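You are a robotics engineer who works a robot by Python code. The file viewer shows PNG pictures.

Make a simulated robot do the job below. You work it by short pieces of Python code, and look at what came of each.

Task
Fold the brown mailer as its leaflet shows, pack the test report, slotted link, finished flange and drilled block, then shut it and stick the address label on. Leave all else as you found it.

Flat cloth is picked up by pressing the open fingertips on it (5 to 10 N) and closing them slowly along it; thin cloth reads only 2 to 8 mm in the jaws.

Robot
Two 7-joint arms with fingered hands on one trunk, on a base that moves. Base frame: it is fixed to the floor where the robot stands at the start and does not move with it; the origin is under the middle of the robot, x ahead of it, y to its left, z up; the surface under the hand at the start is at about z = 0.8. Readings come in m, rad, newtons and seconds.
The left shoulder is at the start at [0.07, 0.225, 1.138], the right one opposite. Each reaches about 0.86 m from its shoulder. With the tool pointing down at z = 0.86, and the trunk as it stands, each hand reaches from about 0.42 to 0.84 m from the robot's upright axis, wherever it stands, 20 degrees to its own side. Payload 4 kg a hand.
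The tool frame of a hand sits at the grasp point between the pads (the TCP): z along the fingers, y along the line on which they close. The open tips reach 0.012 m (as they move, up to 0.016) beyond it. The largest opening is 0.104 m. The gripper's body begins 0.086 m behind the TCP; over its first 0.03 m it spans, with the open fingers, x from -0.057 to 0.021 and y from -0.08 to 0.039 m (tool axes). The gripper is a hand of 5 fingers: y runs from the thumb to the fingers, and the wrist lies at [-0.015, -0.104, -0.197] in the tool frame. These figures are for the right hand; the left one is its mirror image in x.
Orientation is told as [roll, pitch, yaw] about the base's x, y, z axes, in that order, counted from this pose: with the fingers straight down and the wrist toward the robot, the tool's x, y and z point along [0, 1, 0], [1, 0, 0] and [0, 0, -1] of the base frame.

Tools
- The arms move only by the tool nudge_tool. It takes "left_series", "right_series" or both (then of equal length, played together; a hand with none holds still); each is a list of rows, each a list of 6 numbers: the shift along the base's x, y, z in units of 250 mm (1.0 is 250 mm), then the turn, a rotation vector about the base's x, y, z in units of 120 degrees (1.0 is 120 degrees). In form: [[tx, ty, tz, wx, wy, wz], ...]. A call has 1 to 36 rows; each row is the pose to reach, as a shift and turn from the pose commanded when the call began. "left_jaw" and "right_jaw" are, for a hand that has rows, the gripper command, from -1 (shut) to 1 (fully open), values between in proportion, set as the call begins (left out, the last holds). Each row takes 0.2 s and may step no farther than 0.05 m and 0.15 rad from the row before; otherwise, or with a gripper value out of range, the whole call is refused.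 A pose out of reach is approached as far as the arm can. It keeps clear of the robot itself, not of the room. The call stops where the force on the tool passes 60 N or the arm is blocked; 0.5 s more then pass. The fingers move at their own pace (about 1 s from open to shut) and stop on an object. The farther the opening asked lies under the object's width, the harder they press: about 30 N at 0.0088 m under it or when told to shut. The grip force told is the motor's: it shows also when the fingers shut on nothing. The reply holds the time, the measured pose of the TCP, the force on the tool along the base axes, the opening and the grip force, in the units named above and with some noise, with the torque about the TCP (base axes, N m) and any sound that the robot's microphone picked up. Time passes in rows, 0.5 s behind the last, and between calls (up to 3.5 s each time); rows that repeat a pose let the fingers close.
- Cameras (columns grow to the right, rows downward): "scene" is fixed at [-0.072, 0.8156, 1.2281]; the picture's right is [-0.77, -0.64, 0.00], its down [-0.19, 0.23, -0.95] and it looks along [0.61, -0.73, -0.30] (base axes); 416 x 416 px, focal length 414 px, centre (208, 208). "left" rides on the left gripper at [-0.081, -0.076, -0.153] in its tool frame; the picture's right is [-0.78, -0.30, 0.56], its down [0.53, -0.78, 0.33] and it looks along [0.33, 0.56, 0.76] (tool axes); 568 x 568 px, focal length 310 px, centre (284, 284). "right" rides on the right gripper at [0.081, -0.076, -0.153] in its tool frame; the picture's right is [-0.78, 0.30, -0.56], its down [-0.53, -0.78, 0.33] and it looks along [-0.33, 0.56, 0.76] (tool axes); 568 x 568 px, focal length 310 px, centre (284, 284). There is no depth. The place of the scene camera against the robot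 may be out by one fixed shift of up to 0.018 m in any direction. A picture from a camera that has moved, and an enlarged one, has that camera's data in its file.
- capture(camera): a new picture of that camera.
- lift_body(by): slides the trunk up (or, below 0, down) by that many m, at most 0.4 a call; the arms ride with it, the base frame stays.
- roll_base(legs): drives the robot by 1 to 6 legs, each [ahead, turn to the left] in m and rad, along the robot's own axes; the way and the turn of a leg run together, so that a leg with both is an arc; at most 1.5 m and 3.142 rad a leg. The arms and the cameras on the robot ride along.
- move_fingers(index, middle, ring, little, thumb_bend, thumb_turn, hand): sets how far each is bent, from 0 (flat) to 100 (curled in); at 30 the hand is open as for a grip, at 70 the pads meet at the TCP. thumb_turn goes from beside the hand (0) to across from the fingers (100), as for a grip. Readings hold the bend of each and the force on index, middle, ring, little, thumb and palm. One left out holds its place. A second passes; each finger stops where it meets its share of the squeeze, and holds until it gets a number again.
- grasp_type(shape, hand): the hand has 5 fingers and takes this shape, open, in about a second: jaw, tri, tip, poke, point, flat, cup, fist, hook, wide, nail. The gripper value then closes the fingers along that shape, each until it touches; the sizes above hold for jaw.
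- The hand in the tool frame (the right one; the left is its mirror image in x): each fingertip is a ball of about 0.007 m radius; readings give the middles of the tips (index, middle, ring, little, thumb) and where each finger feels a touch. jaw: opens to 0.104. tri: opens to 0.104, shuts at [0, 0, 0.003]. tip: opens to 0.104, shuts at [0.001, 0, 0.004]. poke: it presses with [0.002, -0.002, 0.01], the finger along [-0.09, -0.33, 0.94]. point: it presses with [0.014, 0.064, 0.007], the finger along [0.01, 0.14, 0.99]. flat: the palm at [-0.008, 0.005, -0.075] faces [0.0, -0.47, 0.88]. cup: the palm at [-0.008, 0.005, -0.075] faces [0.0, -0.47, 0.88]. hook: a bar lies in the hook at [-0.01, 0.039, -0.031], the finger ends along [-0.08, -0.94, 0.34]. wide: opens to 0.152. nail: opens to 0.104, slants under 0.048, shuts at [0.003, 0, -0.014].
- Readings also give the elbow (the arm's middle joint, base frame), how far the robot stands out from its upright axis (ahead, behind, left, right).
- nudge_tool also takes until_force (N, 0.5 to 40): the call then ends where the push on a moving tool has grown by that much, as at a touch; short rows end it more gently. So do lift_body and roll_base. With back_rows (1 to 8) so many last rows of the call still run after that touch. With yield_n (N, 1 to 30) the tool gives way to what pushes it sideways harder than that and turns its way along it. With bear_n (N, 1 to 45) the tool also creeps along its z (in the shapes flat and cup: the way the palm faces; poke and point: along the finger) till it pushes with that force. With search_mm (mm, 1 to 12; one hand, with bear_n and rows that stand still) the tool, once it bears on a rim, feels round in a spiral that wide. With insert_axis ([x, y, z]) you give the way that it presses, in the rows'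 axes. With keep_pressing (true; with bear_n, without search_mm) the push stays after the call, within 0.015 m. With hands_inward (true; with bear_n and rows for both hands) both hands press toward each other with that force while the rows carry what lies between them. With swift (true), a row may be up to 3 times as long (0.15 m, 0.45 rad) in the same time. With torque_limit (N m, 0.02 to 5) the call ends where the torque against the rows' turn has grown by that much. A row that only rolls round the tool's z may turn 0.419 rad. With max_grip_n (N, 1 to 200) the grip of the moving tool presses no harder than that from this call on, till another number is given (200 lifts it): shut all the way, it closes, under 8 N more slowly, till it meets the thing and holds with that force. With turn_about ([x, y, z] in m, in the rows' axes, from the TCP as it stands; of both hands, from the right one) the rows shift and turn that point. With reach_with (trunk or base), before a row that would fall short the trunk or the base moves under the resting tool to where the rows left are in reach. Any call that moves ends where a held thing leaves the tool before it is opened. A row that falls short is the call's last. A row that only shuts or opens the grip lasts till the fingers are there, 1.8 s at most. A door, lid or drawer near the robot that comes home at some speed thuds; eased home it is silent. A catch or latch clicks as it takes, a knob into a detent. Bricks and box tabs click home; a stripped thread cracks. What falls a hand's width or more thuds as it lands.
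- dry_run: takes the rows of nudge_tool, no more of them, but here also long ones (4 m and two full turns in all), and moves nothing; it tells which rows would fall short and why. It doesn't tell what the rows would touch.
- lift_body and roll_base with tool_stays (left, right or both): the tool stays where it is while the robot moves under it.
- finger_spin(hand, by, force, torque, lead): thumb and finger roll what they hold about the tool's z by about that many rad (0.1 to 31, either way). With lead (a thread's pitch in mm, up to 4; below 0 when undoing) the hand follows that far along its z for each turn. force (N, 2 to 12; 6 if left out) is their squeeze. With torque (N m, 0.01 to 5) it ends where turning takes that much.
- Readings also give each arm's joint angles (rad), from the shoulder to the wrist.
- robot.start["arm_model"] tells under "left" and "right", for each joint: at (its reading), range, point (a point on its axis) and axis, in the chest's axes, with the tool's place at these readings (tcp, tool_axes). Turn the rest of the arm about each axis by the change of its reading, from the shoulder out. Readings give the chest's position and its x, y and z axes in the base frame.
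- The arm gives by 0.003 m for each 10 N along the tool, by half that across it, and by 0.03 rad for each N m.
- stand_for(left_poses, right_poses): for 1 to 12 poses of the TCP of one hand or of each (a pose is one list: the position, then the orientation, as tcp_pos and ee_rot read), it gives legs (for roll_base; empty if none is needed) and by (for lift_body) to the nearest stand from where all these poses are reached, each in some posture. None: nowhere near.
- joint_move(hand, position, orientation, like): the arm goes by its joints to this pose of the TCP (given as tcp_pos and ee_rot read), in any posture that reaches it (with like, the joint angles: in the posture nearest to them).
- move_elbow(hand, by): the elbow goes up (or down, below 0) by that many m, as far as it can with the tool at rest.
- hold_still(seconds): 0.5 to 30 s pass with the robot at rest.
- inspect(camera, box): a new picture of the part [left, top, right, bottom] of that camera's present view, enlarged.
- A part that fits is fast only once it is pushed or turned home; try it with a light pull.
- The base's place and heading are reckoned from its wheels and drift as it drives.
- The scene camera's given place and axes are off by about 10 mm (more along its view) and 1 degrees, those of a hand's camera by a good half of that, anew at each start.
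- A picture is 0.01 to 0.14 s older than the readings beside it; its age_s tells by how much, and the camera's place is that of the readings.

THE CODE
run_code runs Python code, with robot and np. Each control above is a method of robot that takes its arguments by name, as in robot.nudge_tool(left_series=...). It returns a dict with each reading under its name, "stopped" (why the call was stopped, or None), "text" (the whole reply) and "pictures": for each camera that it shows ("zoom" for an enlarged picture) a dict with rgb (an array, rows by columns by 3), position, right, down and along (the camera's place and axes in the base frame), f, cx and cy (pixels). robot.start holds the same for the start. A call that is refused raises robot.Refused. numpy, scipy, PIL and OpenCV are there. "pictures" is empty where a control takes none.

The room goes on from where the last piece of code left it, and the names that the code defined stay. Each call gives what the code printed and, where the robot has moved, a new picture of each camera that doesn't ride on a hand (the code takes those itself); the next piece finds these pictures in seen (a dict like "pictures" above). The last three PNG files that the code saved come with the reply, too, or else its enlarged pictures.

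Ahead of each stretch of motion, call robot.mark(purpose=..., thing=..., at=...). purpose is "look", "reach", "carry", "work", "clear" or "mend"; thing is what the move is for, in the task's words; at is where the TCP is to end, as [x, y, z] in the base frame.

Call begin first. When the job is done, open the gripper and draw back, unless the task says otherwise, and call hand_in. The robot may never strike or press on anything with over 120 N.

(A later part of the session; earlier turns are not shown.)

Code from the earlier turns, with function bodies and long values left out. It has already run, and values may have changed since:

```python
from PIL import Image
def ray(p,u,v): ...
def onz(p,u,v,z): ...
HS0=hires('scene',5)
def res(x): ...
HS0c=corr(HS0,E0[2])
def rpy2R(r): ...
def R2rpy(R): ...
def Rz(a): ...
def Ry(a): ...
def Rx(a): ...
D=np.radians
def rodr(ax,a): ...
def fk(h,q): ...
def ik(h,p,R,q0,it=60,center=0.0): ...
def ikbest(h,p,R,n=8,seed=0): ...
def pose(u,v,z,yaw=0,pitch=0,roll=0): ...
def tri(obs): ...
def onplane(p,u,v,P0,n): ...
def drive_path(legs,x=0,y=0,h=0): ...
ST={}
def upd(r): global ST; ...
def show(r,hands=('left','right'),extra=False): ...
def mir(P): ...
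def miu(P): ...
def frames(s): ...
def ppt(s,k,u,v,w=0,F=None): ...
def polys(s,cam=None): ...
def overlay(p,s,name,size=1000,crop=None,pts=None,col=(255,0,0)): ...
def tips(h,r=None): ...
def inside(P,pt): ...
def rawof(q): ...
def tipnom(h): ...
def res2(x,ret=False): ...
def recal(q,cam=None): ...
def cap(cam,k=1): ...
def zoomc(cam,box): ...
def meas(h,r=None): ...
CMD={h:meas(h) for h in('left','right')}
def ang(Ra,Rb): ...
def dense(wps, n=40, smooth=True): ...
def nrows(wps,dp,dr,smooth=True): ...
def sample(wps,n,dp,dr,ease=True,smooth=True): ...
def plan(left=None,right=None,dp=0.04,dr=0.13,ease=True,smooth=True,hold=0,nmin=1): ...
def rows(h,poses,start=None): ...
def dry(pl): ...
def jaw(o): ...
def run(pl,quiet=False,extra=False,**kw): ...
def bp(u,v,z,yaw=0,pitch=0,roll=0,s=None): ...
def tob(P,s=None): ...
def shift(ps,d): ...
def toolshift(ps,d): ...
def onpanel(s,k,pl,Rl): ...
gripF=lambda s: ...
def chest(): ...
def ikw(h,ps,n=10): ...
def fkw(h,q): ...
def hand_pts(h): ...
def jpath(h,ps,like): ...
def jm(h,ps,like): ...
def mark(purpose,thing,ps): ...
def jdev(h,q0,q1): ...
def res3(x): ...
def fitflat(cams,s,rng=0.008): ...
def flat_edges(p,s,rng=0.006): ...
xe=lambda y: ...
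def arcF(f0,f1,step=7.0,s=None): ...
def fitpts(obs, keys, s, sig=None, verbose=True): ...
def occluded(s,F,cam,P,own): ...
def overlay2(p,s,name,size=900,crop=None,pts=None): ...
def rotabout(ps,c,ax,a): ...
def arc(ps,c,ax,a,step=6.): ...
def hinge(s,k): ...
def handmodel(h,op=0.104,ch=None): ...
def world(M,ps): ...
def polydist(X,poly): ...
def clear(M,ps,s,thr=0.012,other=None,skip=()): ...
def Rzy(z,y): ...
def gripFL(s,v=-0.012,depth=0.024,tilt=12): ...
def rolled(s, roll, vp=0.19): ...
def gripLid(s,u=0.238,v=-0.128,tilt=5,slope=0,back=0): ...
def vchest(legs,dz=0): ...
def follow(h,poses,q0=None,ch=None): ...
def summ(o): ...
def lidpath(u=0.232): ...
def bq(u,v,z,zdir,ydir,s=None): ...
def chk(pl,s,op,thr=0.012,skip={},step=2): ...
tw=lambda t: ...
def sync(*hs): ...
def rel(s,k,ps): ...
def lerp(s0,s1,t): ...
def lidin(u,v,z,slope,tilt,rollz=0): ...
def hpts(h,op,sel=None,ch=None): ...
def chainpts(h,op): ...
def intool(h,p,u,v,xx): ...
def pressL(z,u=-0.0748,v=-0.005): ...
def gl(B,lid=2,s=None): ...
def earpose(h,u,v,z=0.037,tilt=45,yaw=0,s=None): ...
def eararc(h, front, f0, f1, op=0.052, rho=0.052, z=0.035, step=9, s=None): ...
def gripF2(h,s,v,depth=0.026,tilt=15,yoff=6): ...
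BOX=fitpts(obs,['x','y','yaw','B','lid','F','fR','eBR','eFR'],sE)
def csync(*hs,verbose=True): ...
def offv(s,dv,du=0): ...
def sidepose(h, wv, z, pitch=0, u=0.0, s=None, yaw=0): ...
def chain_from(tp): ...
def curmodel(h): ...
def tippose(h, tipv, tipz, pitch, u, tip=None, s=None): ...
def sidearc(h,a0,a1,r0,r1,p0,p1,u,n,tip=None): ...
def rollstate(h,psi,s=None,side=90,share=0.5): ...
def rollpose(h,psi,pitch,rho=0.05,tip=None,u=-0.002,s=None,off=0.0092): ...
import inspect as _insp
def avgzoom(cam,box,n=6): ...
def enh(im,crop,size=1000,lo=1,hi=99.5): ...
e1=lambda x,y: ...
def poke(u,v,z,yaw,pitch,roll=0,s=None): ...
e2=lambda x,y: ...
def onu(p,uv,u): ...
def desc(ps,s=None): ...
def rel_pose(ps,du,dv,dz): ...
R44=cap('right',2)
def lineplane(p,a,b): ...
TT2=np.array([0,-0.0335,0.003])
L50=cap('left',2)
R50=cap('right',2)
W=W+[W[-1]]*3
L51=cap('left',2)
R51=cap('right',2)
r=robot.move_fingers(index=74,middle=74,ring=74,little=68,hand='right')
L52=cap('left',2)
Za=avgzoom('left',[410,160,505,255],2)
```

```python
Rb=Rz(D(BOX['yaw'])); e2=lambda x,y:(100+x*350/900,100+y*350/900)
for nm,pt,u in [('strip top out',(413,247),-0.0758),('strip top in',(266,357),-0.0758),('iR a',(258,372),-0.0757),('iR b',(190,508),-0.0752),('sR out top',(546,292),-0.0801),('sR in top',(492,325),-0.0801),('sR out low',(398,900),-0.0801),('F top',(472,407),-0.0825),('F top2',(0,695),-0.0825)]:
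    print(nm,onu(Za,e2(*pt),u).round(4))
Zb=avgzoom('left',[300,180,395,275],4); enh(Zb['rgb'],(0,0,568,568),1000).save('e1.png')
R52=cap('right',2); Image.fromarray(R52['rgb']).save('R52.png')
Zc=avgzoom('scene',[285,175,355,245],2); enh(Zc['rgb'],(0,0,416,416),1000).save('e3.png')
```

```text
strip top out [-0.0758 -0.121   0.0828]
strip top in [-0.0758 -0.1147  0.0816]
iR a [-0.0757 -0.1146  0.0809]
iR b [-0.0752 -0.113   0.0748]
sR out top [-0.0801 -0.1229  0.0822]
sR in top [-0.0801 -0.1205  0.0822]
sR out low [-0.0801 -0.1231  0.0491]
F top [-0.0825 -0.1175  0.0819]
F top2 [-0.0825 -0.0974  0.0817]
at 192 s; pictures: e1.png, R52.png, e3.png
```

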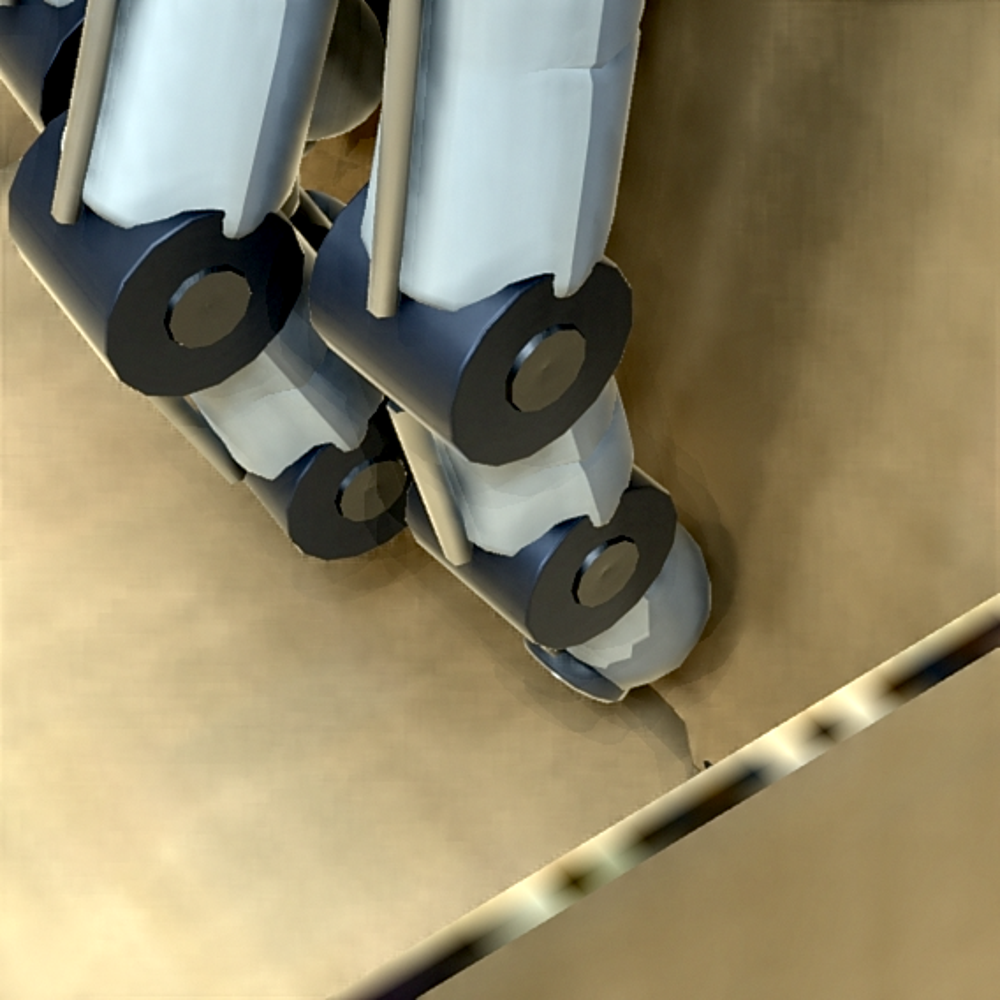

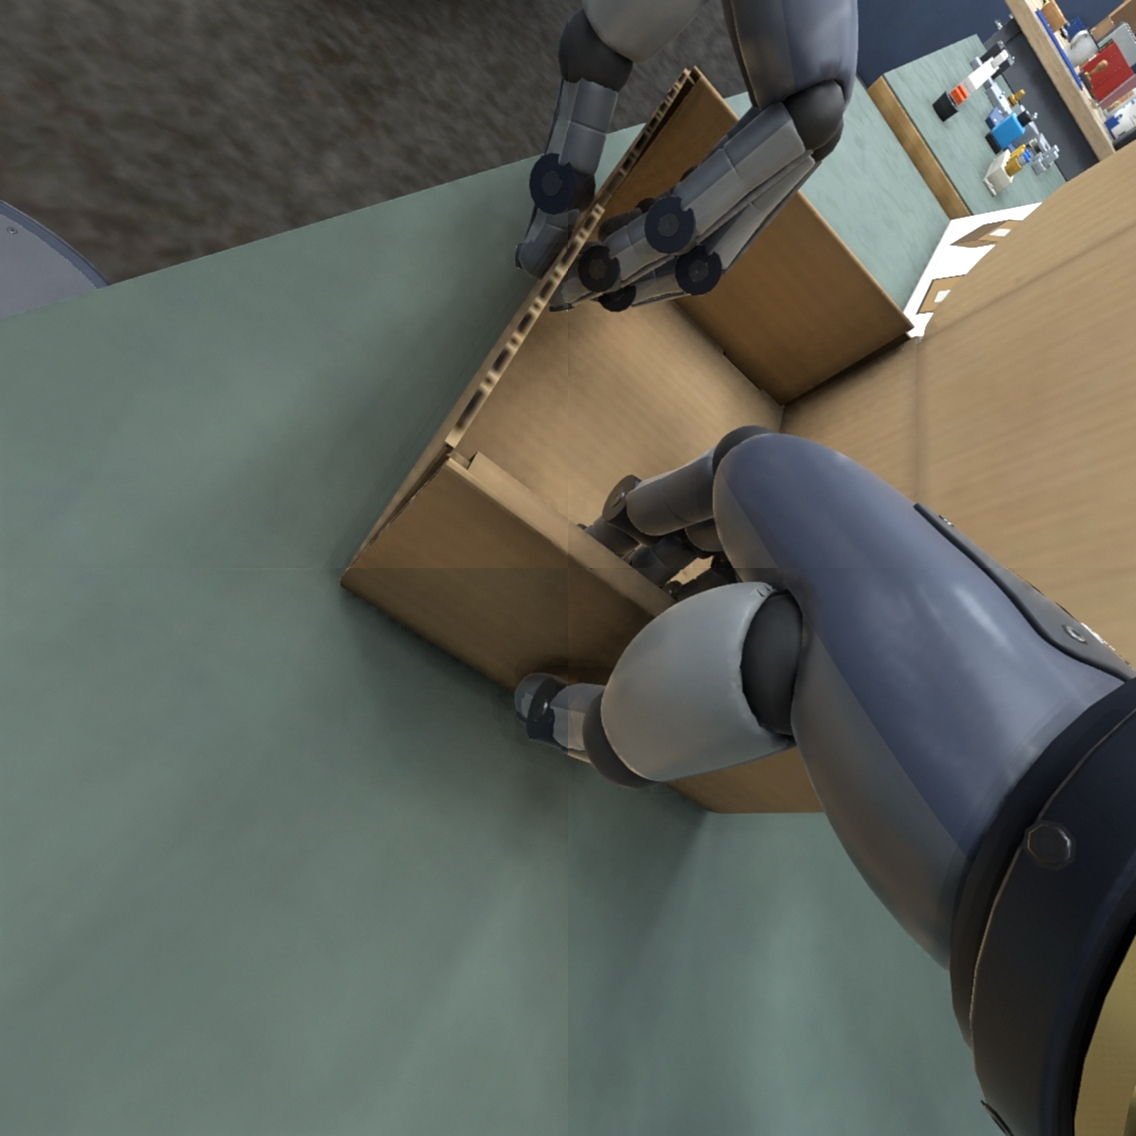

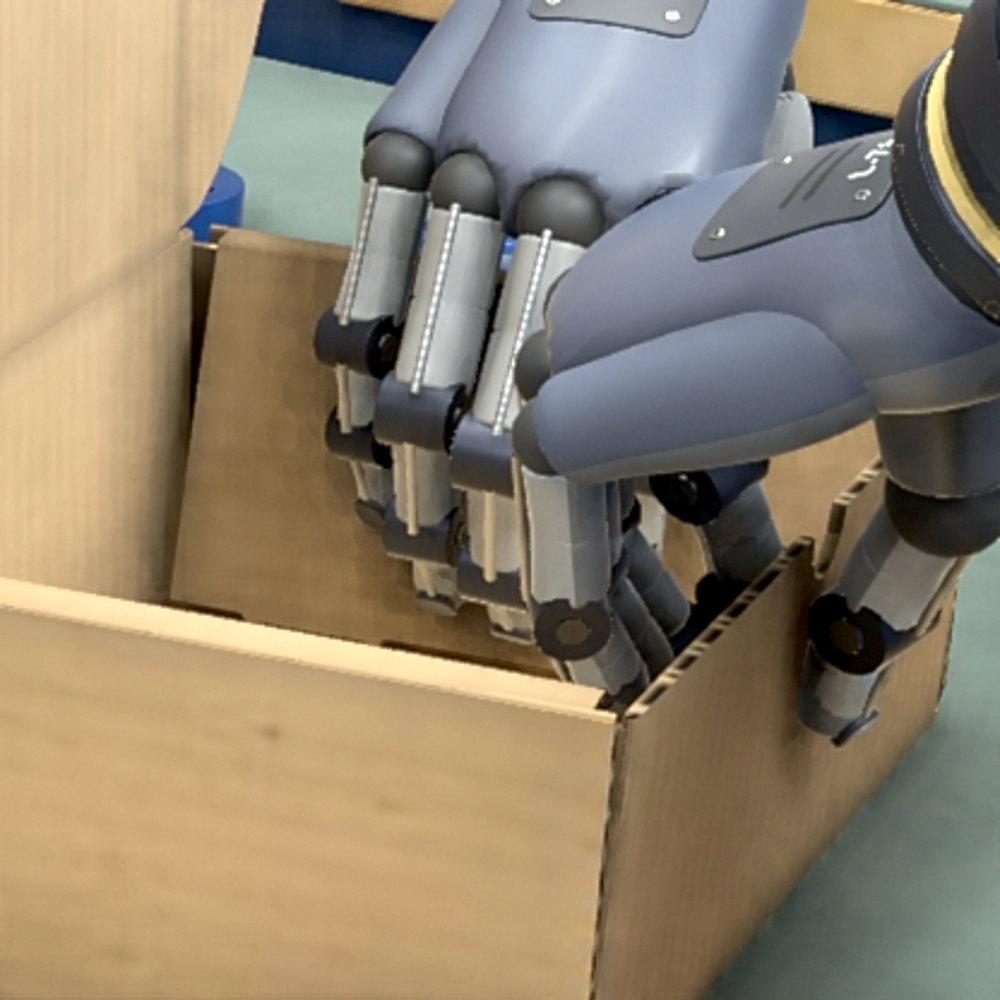

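```python
W=[bp(-0.012,-0.119,z_,90,0,0) for z_ in (0.025,0.026,0.026,0.026,0.026)]
r=run({'right':W},right_jaw=-1,max_grip_n=200,extra=True)
print(tob(tips('right')).round(4))
Za=avgzoom('left',[410,160,505,255],2); enh(Za['rgb'],(100,100,450,450),900).save('e2.png')
Zc=avgzoom('scene',[285,175,355,245],2); enh(Zc['rgb'],(0,0,416,416),1000).save('e3.png')
```

```text
err right [ 2.2 -4.5  0.6] 1.0
t 193.5 stopped: None
  right p [ 0.4027 -0.3118  0.8265] rpy [-0.3  0.9 98.1] F [2.7, -6.1, -1.9] T [0.01, -0.01, 0.08] op 0.0157 g 29.8 ff [10.6, 2.8, 2.1, 1.0, 22.6, 0.1]
    q [0.791, 0.869, -1.047, 1.655, 1.597, -1.093, -0.974] elbow [0.2232, -0.6375, 1.0544] bend [64.0, 63.0, 62.0, 63.0, 73.0, 100.0] 
    tips [[0.0065, 0.016, 0.0031], [-0.0106, 0.0177, 0.0021], [-0.0279, 0.0182, -0.0006], [-0.0424, 0.0189, -0.0125], [-0.0009, -0.0015, 0.0002]]
   left_touch : [[-0.0078, 0.0009, 0.0049], [0.0105, -0.003, 0.0026], [0.0259, -0.0047, 0.0011], None, [0.0001, -0.0039, 0.0012]]
   right_touch : [[0.0057, 0.0122, 0.0024], [-0.0122, 0.0134, 0.0018], [-0.0284, 0.013, -0.0013], [-0.0431, 0.0141, -0.0118], [0.0, 0.0036, 0.0009]]
   right joints allow a turn about the tool's z of : [2.443, -2.443]
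  >> ["right joints allow a turn about the tool's z of: [2.443, -2.443]"]
[[-0.0169 -0.1078  0.0232]
 [ 0.0002 -0.1062  0.0243]
 [ 0.0175 -0.1057  0.0271]
 [ 0.0319 -0.1049  0.0391]
 [-0.0096 -0.1253  0.0264]]
at 193 s; pictures: scene, e2.png, e3.png
```

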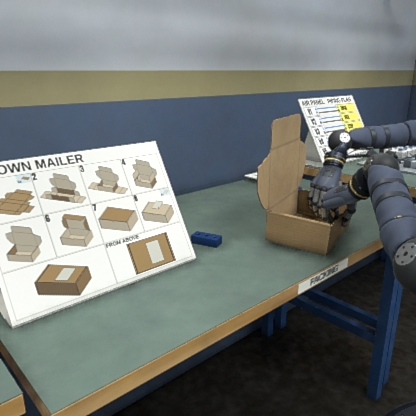

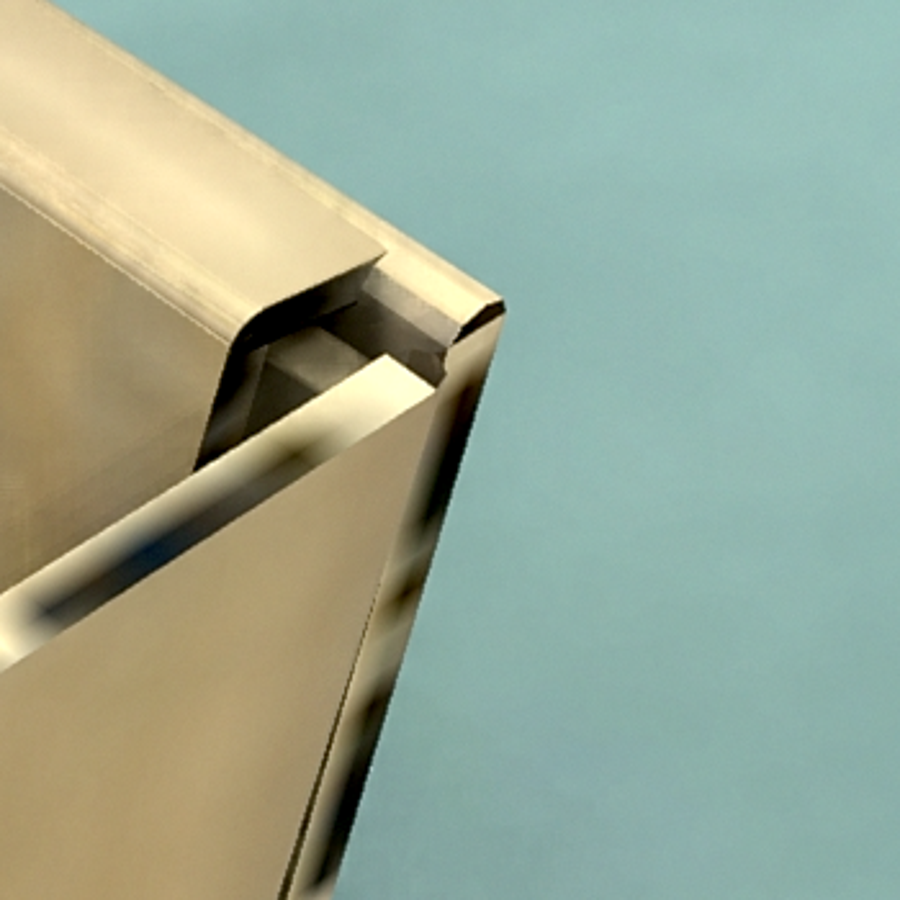

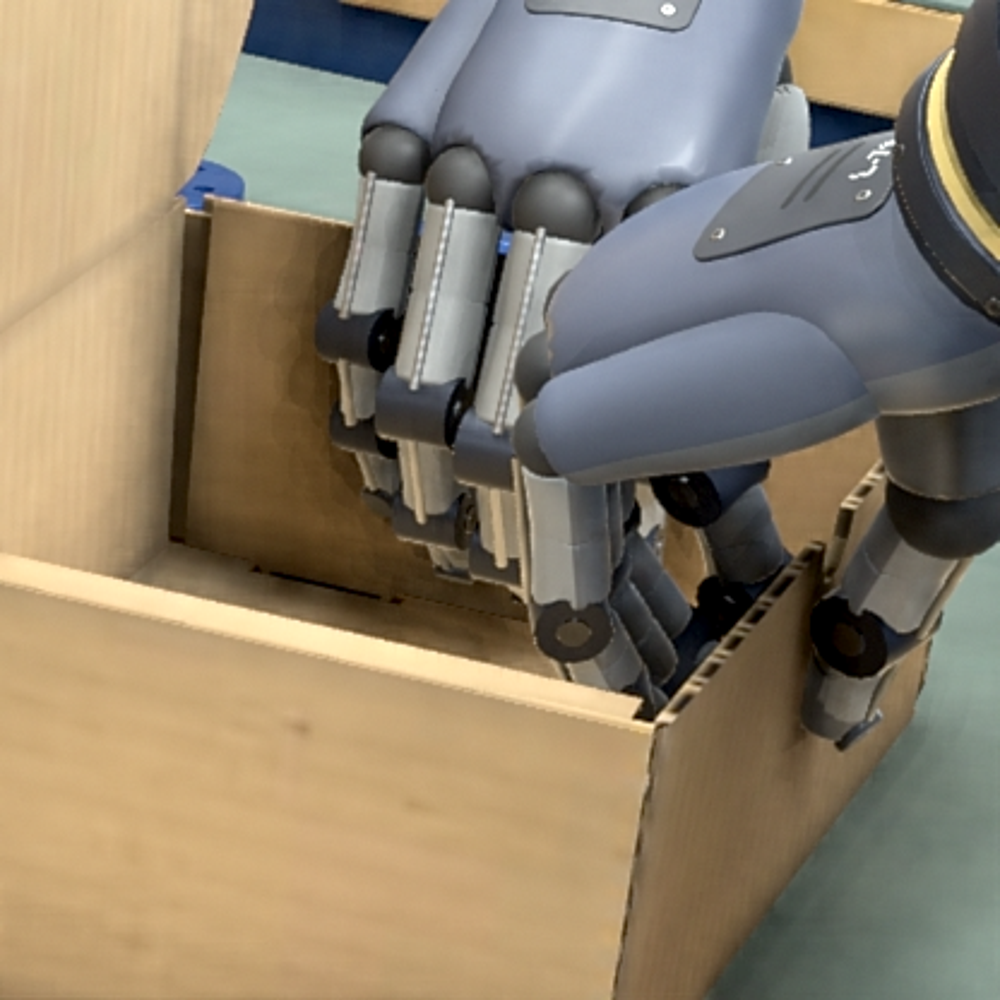

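```python
W=[bp(-0.011,-v_,z_,90,0,0) for v_,z_ in ((0.122,0.023),(0.125,0.020),(0.126,0.017),(0.126,0.014))]
r=run({'right':W},right_jaw=-1,max_grip_n=9,until_force=20,extra=True)
print(tob(tips('right')).round(4))
Za=avgzoom('left',[410,160,505,255],2); enh(Za['rgb'],(100,100,450,450),900).save('e2.png')
Zc=avgzoom('scene',[285,175,355,245],2); enh(Zc['rgb'],(0,0,416,416),1000).save('e3.png')
```

```text
err right [0.8 2.7 5.8] 0.6
t 194.8 stopped: None
  right p [ 0.4033 -0.3114  0.8197] rpy [-0.6  0.3 98.4] F [0.8, 1.2, 7.9] T [0.04, -0.04, 0.05] op 0.0153 g 9.1 ff [3.1, 0.9, 1.3, 1.3, 5.1, 0.1]
    q [0.777, 0.866, -1.042, 1.635, 1.609, -1.08, -1.009] elbow [0.2179, -0.6365, 1.0537] bend [62.0, 62.0, 62.0, 63.0, 73.0, 100.0] 
    tips [[0.0062, 0.0172, 0.004], [-0.0107, 0.0192, 0.0026], [-0.0269, 0.0186, -0.0003], [-0.0444, 0.0192, -0.0121], [0.0009, -0.0027, 0.0001]]
   left_touch : [[-0.0075, 0.0002, 0.0044], [0.0092, -0.0017, 0.0021], [0.026, -0.0062, 0.0], None, [0.0005, -0.0026, 0.0016]]
   right_touch : [[0.0074, 0.0125, 0.0041], [-0.0111, 0.0129, 0.0019], [-0.0277, 0.0136, -0.0001], [-0.0442, 0.0141, -0.0126], [0.0004, 0.0025, 0.0013]]
   right joints allow a turn about the tool's z of : [2.443, -2.443]
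   heard : click, click
  >> ["right joints allow a turn about the tool's z of: [2.443, -2.443]", 'heard: click, click']
[[-0.016  -0.1063  0.0156]
 [ 0.0009 -0.1043  0.0172]
 [ 0.0171 -0.1049  0.0203]
 [ 0.0345 -0.1042  0.0322]
 [-0.0107 -0.1262  0.0197]]
at 195 s; pictures: scene, e2.png, e3.png
```

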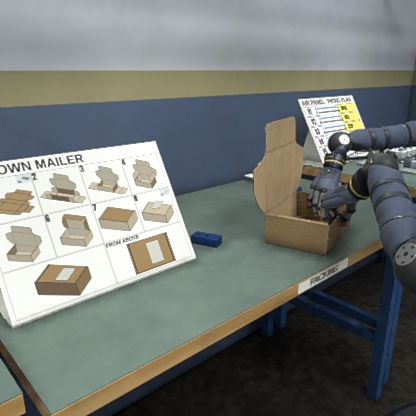

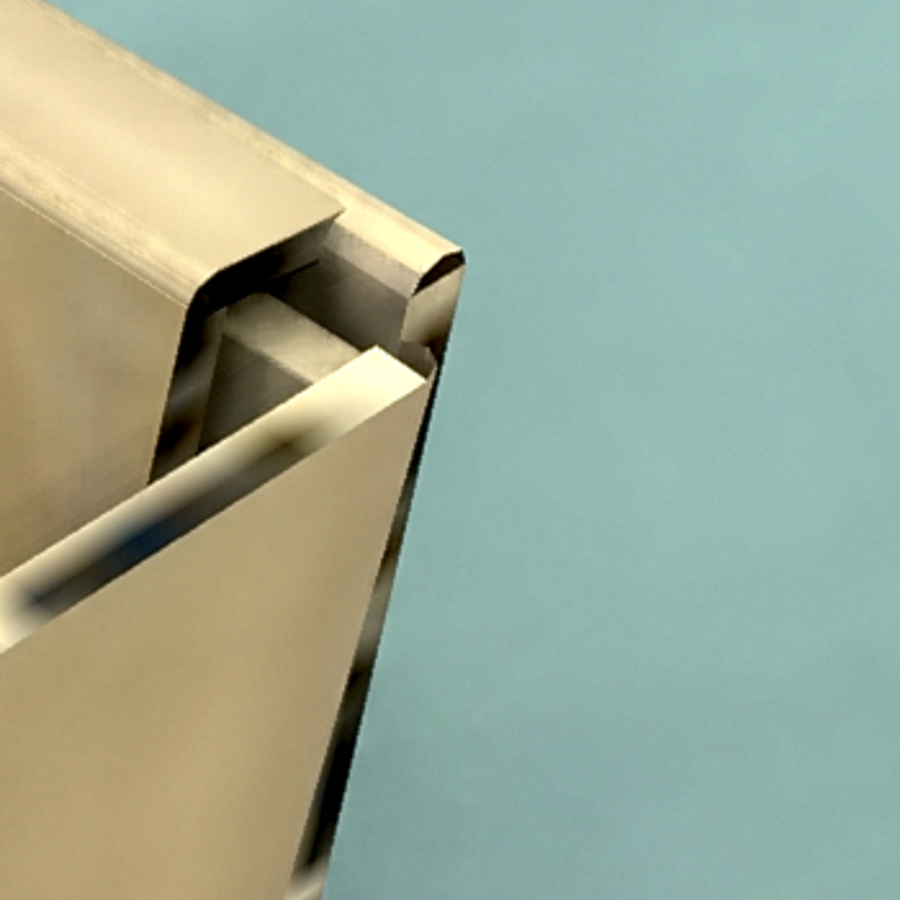

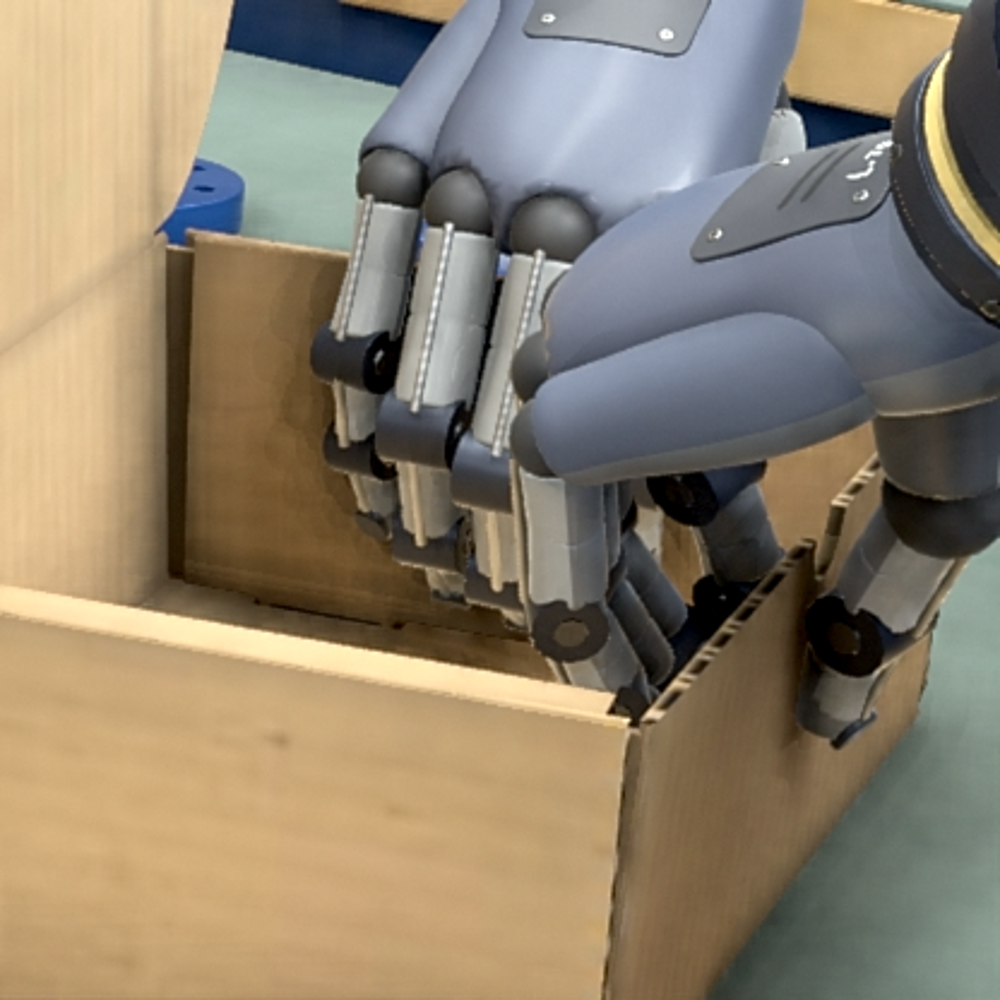

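```python
rx,ry,rh=ST['robot x, y, heading']; print(rx,ry,rh)
def torob(P): return (np.array(P)-[rx,ry,0])@Rz(rh)
# base rim and column from earlier pictures
for z in (0.25,0.3,0.35):
    print(z,[np.linalg.norm(torob(onz(R44,*uv,z))[:2]).round(3) for uv in [(10,95),(100,122),(190,178)]],'col',[torob(onz(R44,*uv,z)).round(3) for uv in [(20,203),(48,200)]])
for uv in [(0,55),(8,130),(20,203)]:
    d=ray(R44,*uv); o=R44['position']; print([torob(o+d*t).round(2).tolist() for t in (0.4,0.55,0.7,0.85,1.0)])
print(robot.start['text'][:1500])
Image.fromarray(np.array(cap('scene',2)['rgb'])).save('S53.png')
Image.fromarray(np.array(HS0['rgb'],np.uint8)).resize((900,900)).save('S0.png')
```

```text
-0.1096 -0.2311 0.214
0.25 [np.float64(0.266), np.float64(0.27), np.float64(0.259)] col [array([-0.078,  0.07 ,  0.25 ]), array([-0.064,  0.095,  0.25 ])]
0.3 [np.float64(0.207), np.float64(0.212), np.float64(0.21)] col [array([-0.05,  0.03,  0.3 ]), array([-0.036,  0.054,  0.3  ])]
0.35 [np.float64(0.148), np.float64(0.154), np.float64(0.166)] col [array([-0.022, -0.009,  0.35 ]), array([-0.009,  0.013,  0.35 ])]
[[0.16, -0.27, 0.76], [0.1, -0.17, 0.66], [0.03, -0.08, 0.57], [-0.04, 0.02, 0.48], [-0.11, 0.11, 0.39]]
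[[0.17, -0.28, 0.74], [0.11, -0.19, 0.64], [0.04, -0.1, 0.54], [-0.02, -0.01, 0.44], [-0.09, 0.08, 0.34]]
[[0.18, -0.3, 0.72], [0.12, -0.21, 0.61], [0.06, -0.13, 0.5], [0.0, -0.04, 0.39], [-0.06, 0.04, 0.29]]
time: 0.0
left_tcp_pos: [0.5353, -0.0844, 1.0734]
left_ee_rot: [0.001, 0.0, 0.0]
left_ft_force: [0.2, 1.0, 0.9]
left_ft_torque: [-0.01, 0.0, 0.04]
left_opening: 0.1036
left_gripper_force: 0.0
left_shape: jaw
left_bend: [30.0, 30.0, 30.0, 30.0, 30.0, 97.0]
left_finger forces: [0.1, 0.0, 0.1, 0.0, 0.1, 0.0]
left_fingertips: [[-0.0064, 0.0582, 0.0028], [0.0112, 0.0584, 0.0039], [0.0274, 0.0602, -0.0002], [0.0431, 0.0561, -0.0194], [0.0001, -0.0598, 0.0016]]
left_joint angles: [1.799, 0.087, -1.428, 1.559, -1.988, 1.662, -1.721]
left_elbow: [0.3918, 0.2322, 1.2139]
right_tcp_pos: [0.4181, -0.4557, 0.9656]
right_ee_rot: [0.001, 0.0, 0.001]
right_ft_force: [0.1, 0.2, 0.0]
right_ft_torque: [-0.03, 0.01, 0.0]
right_opening: 0.1036
right_gripper_force: 0.1
right_shape: jaw
right_bend: [30.0, 30.0, 30.0, 30.0, 30.0, 97.0]
right_finger forces: [0.0, 0.1, 0.0, 0.0, 0.0, 0.0]
right_fingertips: [[0.0071, 0.057, 0.0023], [-0.0102, 0.059, 0.0035], [-0.0283, 0.0588, 0.0], [-0.0434, 0.0565, -0.0188], [0.0, -0.0589, 0.0015]]
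right_joint angles: [-0.129, 2.555, -0.625, 2.129, 0.824, 0.119, 1.496]
right_elbow: [0.1196, -0.4167, 1.4015]
trunk travel left (down, up): [-0.633, 0.307]
robot x, y, heading: [-0.0016, 0.0006, -0.0]
stands out: [0.611, 0.27, 0.308, 0.517]
chest position: [0.0009, -0.0008, 1.1376]
chest axes: [[1.0, 0.0, -0.0002], [0.0, 1.0, 0.0002], [0.0002, -0.0002, 1.0]]
at 195 s; pictures: S53.png, S0.png
```

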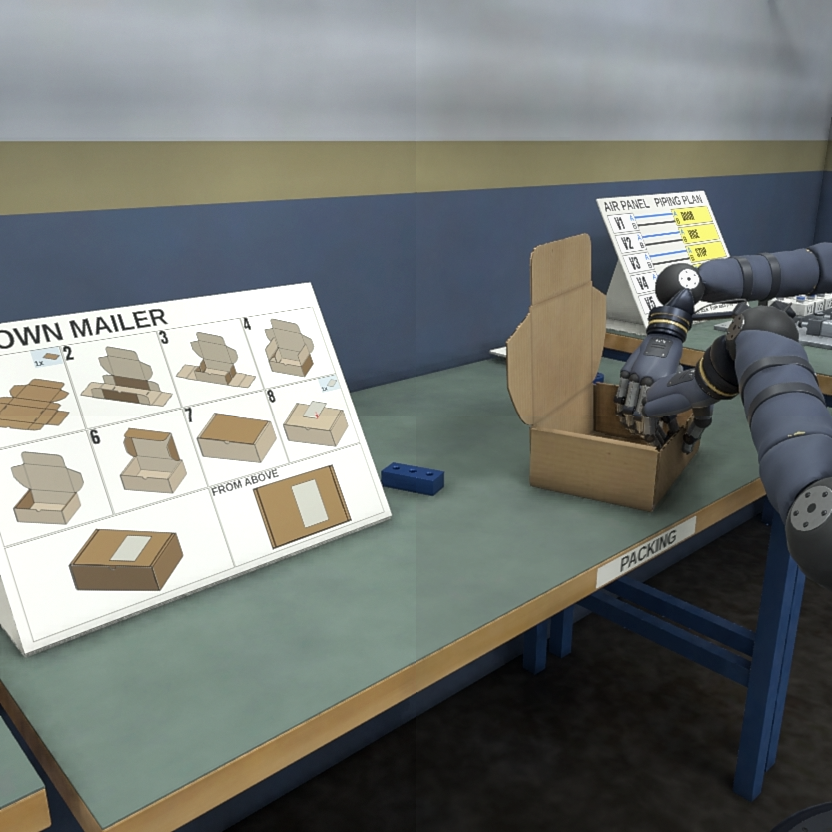

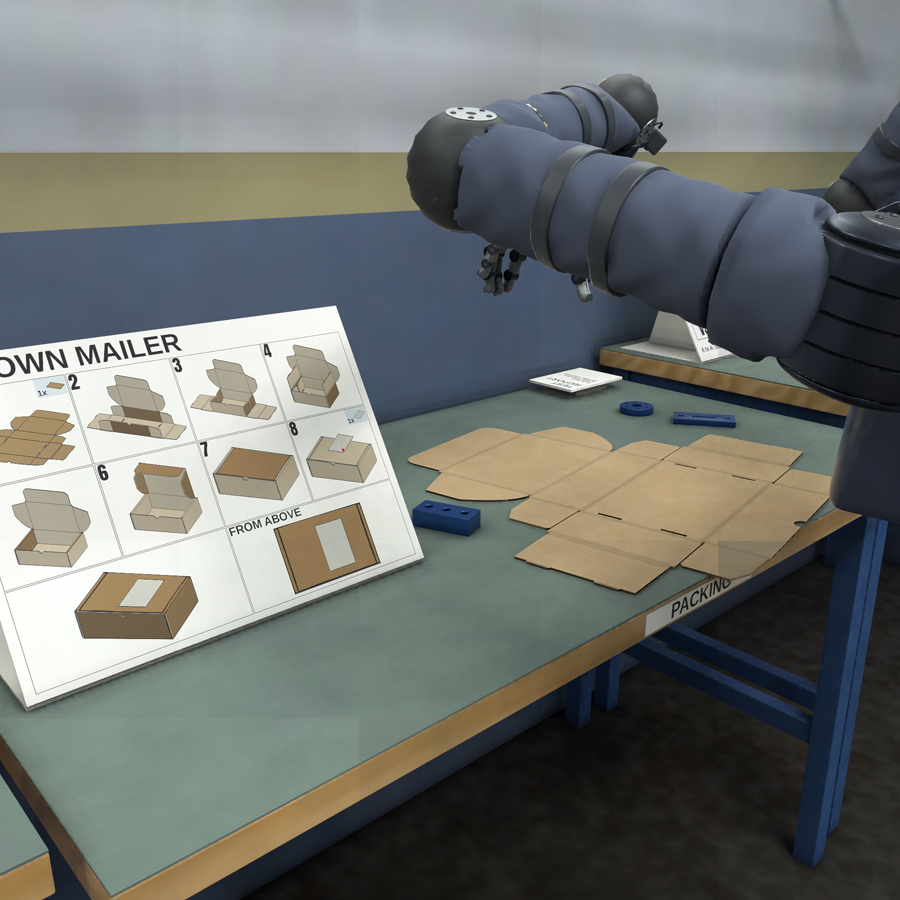

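```python
for uv in [(833,510),(833,420),(770,355)]:
    p_=HS0c; k_=p_['rgb'].shape[0]/900; d=ray(p_,uv[0]*k_,uv[1]*k_); o=p_['position']
    print(uv,[(o+d*(y_-o[1])/d[1]).round(3).tolist() for y_ in (0.15,0.08,0.0)])
def standpose(ahead,turn):
    h=rh+turn; x=rx+ahead*np.cos(rh+turn/2); y=ry+ahead*np.sin(rh+turn/2); return x,y,h
def chestat(x,y,h,z): return np.array([x,y,z]),Rz(h)
def ikat(h,ps,ch,n=8):
    c,C=ch; o=ikbest(h,C.T@(ps[0]-c),C.T@ps[1],n); return o
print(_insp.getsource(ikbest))
for ahead,turn,z in [(0.16,-0.14,1.207),(0.18,-0.14,1.207),(0.18,-0.14,1.16),(0.20,-0.14,1.18)]:
    x,y,hh=standpose(ahead,turn); ch=chestat(x,y,hh,z)
    bx=np.array([x,y,0])+Rz(hh)@torob([BOX['x'],BOX['y'],0]); print('stand',ahead,turn,z,np.round([x,y,hh],3),'box',bx.round(3))
    for nm,h,ps in [('report','right',pose(0.818,-0.60,0.822,-7)),('link-63','right',pose(0.53,-0.556,0.815,-63)),('link117','right',pose(0.53,-0.556,0.815,117)),('flange','right',pose(0.649,-0.541,0.815,0)),('inbox','right',pose(bx[0],bx[1],0.82,0)),('block15','left',pose(0.571,0.062,0.82,15)),('block-75','left',pose(0.571,0.062,0.82,-75))]:
        o=ikat(h,ps,ch); print('   ',nm,np.round(o[0],2),round(o[1],4),round(o[2],2))
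```

```text
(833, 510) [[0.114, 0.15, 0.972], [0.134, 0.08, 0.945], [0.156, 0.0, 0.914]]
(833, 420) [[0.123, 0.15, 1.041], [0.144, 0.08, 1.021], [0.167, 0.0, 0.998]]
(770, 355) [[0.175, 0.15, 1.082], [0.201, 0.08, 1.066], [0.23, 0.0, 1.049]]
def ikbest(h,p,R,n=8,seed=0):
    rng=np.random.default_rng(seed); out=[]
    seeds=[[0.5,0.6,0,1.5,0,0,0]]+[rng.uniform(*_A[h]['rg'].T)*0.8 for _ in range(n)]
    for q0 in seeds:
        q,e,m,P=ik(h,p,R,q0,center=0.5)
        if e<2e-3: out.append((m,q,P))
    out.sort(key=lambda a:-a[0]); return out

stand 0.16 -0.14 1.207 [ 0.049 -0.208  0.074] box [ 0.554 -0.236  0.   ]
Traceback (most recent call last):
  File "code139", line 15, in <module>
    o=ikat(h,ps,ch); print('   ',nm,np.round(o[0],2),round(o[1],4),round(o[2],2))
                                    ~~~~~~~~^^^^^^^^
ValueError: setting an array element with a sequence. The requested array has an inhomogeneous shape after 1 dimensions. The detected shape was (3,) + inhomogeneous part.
at 195 s; pictures: none, as the robot has not moved
```

```python
def ikstr(o): return 'none' if not o else '%.2f %s'%(o[0][0],np.round(o[0][1],2))
for ahead,turn,z in [(0.16,-0.14,1.207),(0.19,-0.14,1.207),(0.19,-0.14,1.16)]:
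    x,y,hh=standpose(ahead,turn); ch=chestat(x,y,hh,z)
    bx=np.array([x,y,0])+Rz(hh)@torob([BOX['x'],BOX['y'],0]); print('stand',ahead,turn,z,np.round([x,y,hh],3),'box',bx.round(3))
    for nm,h,ps in [('report','right',pose(0.818,-0.60,0.822,-7)),('link-63','right',pose(0.53,-0.556,0.815,-63)),('link117','right',pose(0.53,-0.556,0.815,117)),('link27','right',pose(0.53,-0.556,0.815,27)),('flange','right',pose(0.649,-0.541,0.815,0)),('inbox','right',pose(bx[0],bx[1],0.82,0)),('block15','left',pose(0.571,0.062,0.82,15)),('block-75','left',pose(0.571,0.062,0.82,-75))]:
        print('   ',nm,ikstr(ikat(h,ps,ch)))
print(ST['left_joint angles'],ST['right_joint angles'])
```

```text
stand 0.16 -0.14 1.207 [ 0.049 -0.208  0.074] box [ 0.554 -0.236  0.   ]
    report 0.43 [ 1.05  0.23  0.58  0.46 -0.18 -0.87 -0.35]
    link-63 0.37 [ 0.11 -0.01  0.23  1.96 -0.55 -1.64  0.78]
    link117 0.58 [ 1.01  1.08 -1.34  1.26 -1.1   1.43  1.2 ]
    link27 0.64 [ 0.    1.3  -0.43  1.87  1.14 -0.62  0.04]
    flange 0.86 [ 0.3   0.68 -0.21  1.62  0.55 -1.15  0.29]
    inbox 0.46 [ 0.27  0.1  -0.59  1.89 -0.17 -1.54  0.66]
    block15 0.57 [ 0.24  0.31 -0.26  1.87  0.07 -1.44  0.5 ]
    block-75 0.94 [ 0.9   0.85 -1.12  1.4   1.74 -1.06 -1.09]
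stand 0.19 -0.14 1.207 [ 0.078 -0.204  0.074] box [ 0.584 -0.231  0.   ]
    report 0.75 [ 0.84  0.5  -0.27  0.79  0.52 -0.96  0.02]
    link-63 0.36 [ 0.03 -0.01  0.24  2.06 -0.52 -1.65  0.77]
    link117 0.60 [ 0.88  1.16 -1.22  1.39 -1.14  1.41  1.23]
    link27 0.56 [-0.13  1.44 -0.42  1.95  1.1  -0.48  0.17]
    flange 0.79 [ 0.19  0.73 -0.17  1.72  0.56 -1.15  0.33]
    inbox 0.46 [ 0.27  0.1  -0.59  1.89 -0.17 -1.54  0.66]
    block15 0.54 [ 0.15  0.32 -0.24  1.98  0.05 -1.46  0.51]
    block-75 0.98 [ 0.84  0.92 -1.1   1.54  1.7  -1.03 -1.03]
stand 0.19 -0.14 1.16 [ 0.078 -0.204  0.074] box [ 0.584 -0.231  0.   ]
    report 0.87 [ 0.86  0.55 -0.3   0.9   0.55 -1.07  0.08]
    link-63 0.35 [ 1.17  1.22 -1.63  2.14 -2.47  1.66 -0.93]
    link117 0.53 [ 0.94  1.21 -1.19  1.47 -1.12  1.48  1.31]
    link27 0.48 [-0.4   1.16  0.18  2.04  1.16 -0.88 -0.06]
    flange 0.71 [ 0.26  0.85 -0.22  1.8   0.65 -1.21  0.42]
    inbox 0.38 [ 1.48  0.48 -1.94  1.97 -2.48  1.33 -1.33]
    block15 0.40 [ 0.23  0.35 -0.25  2.06  0.11 -1.61  0.53]
    block-75 0.90 [ 0.89  0.96 -1.05  1.61  1.71 -1.11 -0.95]
[0.482, 0.367, -1.061, 2.051, 0.213, -1.262, 1.1] [0.777, 0.866, -1.042, 1.635, 1.609, -1.08, -1.009]
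at 195 s; pictures: none, as the robot has not moved
```

```python
csync('left','right')
upLp=shift(meas('left'),[0,0,0.005]); upRp=shift(meas('right'),[0,0,0.005])
x,y,hh=standpose(0.18,-0.14)
endR=np.array([x,y,0])+Rz(hh)@torob(upRp[0])
robot.mark(purpose='carry',thing='brown mailer',at=endR.round(3).tolist())
pl=plan(left=[upLp],right=[upRp],nmin=2,ease=False)
r=run(pl)
old=(np.array(ST['robot x, y, heading']))
r=robot.roll_base(legs=[[0.18,-0.14]]); show(r,extra=True); print(r['robot x, y, heading'],r['chest position'])
sync('left','right')
L54=cap('left',2); R54=cap('right',2)
Image.fromarray(L54['rgb']).save('L54.png'); Image.fromarray(R54['rgb']).save('R54.png')
```

```text
cmd-meas left [-1.  -1.5 -3.5] [-0.2 -0.2 -0. ]
  cmd-meas right [-1.  -3.2 -6. ] [0.2 0.2 0.2]
  err left [-0.1 -0.4  0.1] 0.4
  err right [0.2 0.3 0.4] 0.5
t 195.7 stopped: None
  left p [ 0.3179 -0.1976  0.8549] rpy [-20.2  -3.   -1.5] F [0.9, 1.2, -0.6] T [-0.06, 0.02, 0.17] op 0.0001 g 30.0 ff [23.3, 1.2, 1.5, 0.1, 24.9, 0.1]
  right p [ 0.4035 -0.3111  0.8251] rpy [-0.2  0.5 98.5] F [-1.0, -0.7, 0.4] T [-0.01, 0.0, 0.03] op 0.0138 g 9.0 ff [1.8, 0.1, 1.2, 0.5, 4.5, 0.1]
   left_touch : [[-0.0076, 0.0005, 0.0037], [0.0098, -0.0018, 0.0028], [0.0258, -0.0052, 0.0007], None, [0.0, -0.0032, 0.0015]]
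   right_touch : [[0.0061, 0.0122, 0.0039], None, [-0.0276, 0.012, -0.0004], [-0.0435, 0.0129, -0.0123], [0.0009, 0.0018, 0.001]]
   left joints allow a turn about the tool's z of : [4.014, -0.873]
   right joints allow a turn about the tool's z of : [2.443, -2.443]
  >> ["left joints allow a turn about the tool's z of: [4.014, -0.873]", "right joints allow a turn about the tool's z of: [2.443, -2.443]"]
t 197.8 stopped: None
  left p [ 0.4961 -0.2286  0.8537] rpy [-20.   -2.9  -9.2] F [0.2, 1.9, 0.7] T [-0.01, 0.0, 0.13] op 0.0001 g 30.3 ff [22.8, 1.1, 2.0, 0.0, 25.4, 0.0]
    q [0.492, 0.363, -1.054, 2.063, 0.23, -1.288, 1.096] elbow [0.2708, 0.1328, 0.9334] bend [70.0, 71.0, 72.0, 72.0, 70.0, 100.0] 
    tips [[-0.0066, 0.0049, 0.0044], [0.0115, 0.0036, 0.0027], [0.0283, 0.0001, 0.0007], [0.0432, 0.0018, -0.0131], [-0.0006, -0.0083, 0.0023]]
  right p [ 0.5652 -0.3537  0.8264] rpy [-0.2  0.6 90.8] F [-1.1, -1.1, -1.1] T [-0.03, 0.01, 0.04] op 0.0112 g 9.2 ff [2.1, 0.4, 0.7, 1.0, 6.0, 0.0]
    q [0.813, 0.873, -1.075, 1.646, 1.623, -1.084, -0.988] elbow [0.3436, -0.652, 1.0586] bend [63.0, 62.0, 62.0, 64.0, 74.0, 100.0] 
    tips [[0.0072, 0.0167, 0.0033], [-0.01, 0.0177, 0.0031], [-0.0277, 0.0182, -0.0002], [-0.0431, 0.0185, -0.0114], [-0.0009, -0.004, 0.0022]]
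   left_touch : [[-0.007, 0.0009, 0.0052], [0.0096, -0.0017, 0.0024], [0.0271, -0.0058, 0.0009], None, [0.0003, -0.0032, 0.0023]]
   right_touch : [[0.0067, 0.0108, 0.0038], [-0.0112, 0.0119, 0.0033], [-0.0265, 0.0115, 0.0001], [-0.0428, 0.013, -0.0117], [0.0007, 0.0009, 0.0016]]
[0.0736, -0.2061, 0.077] [0.0673, -0.2076, 1.2068]
at 198 s; pictures: scene, L54.png, R54.png
```

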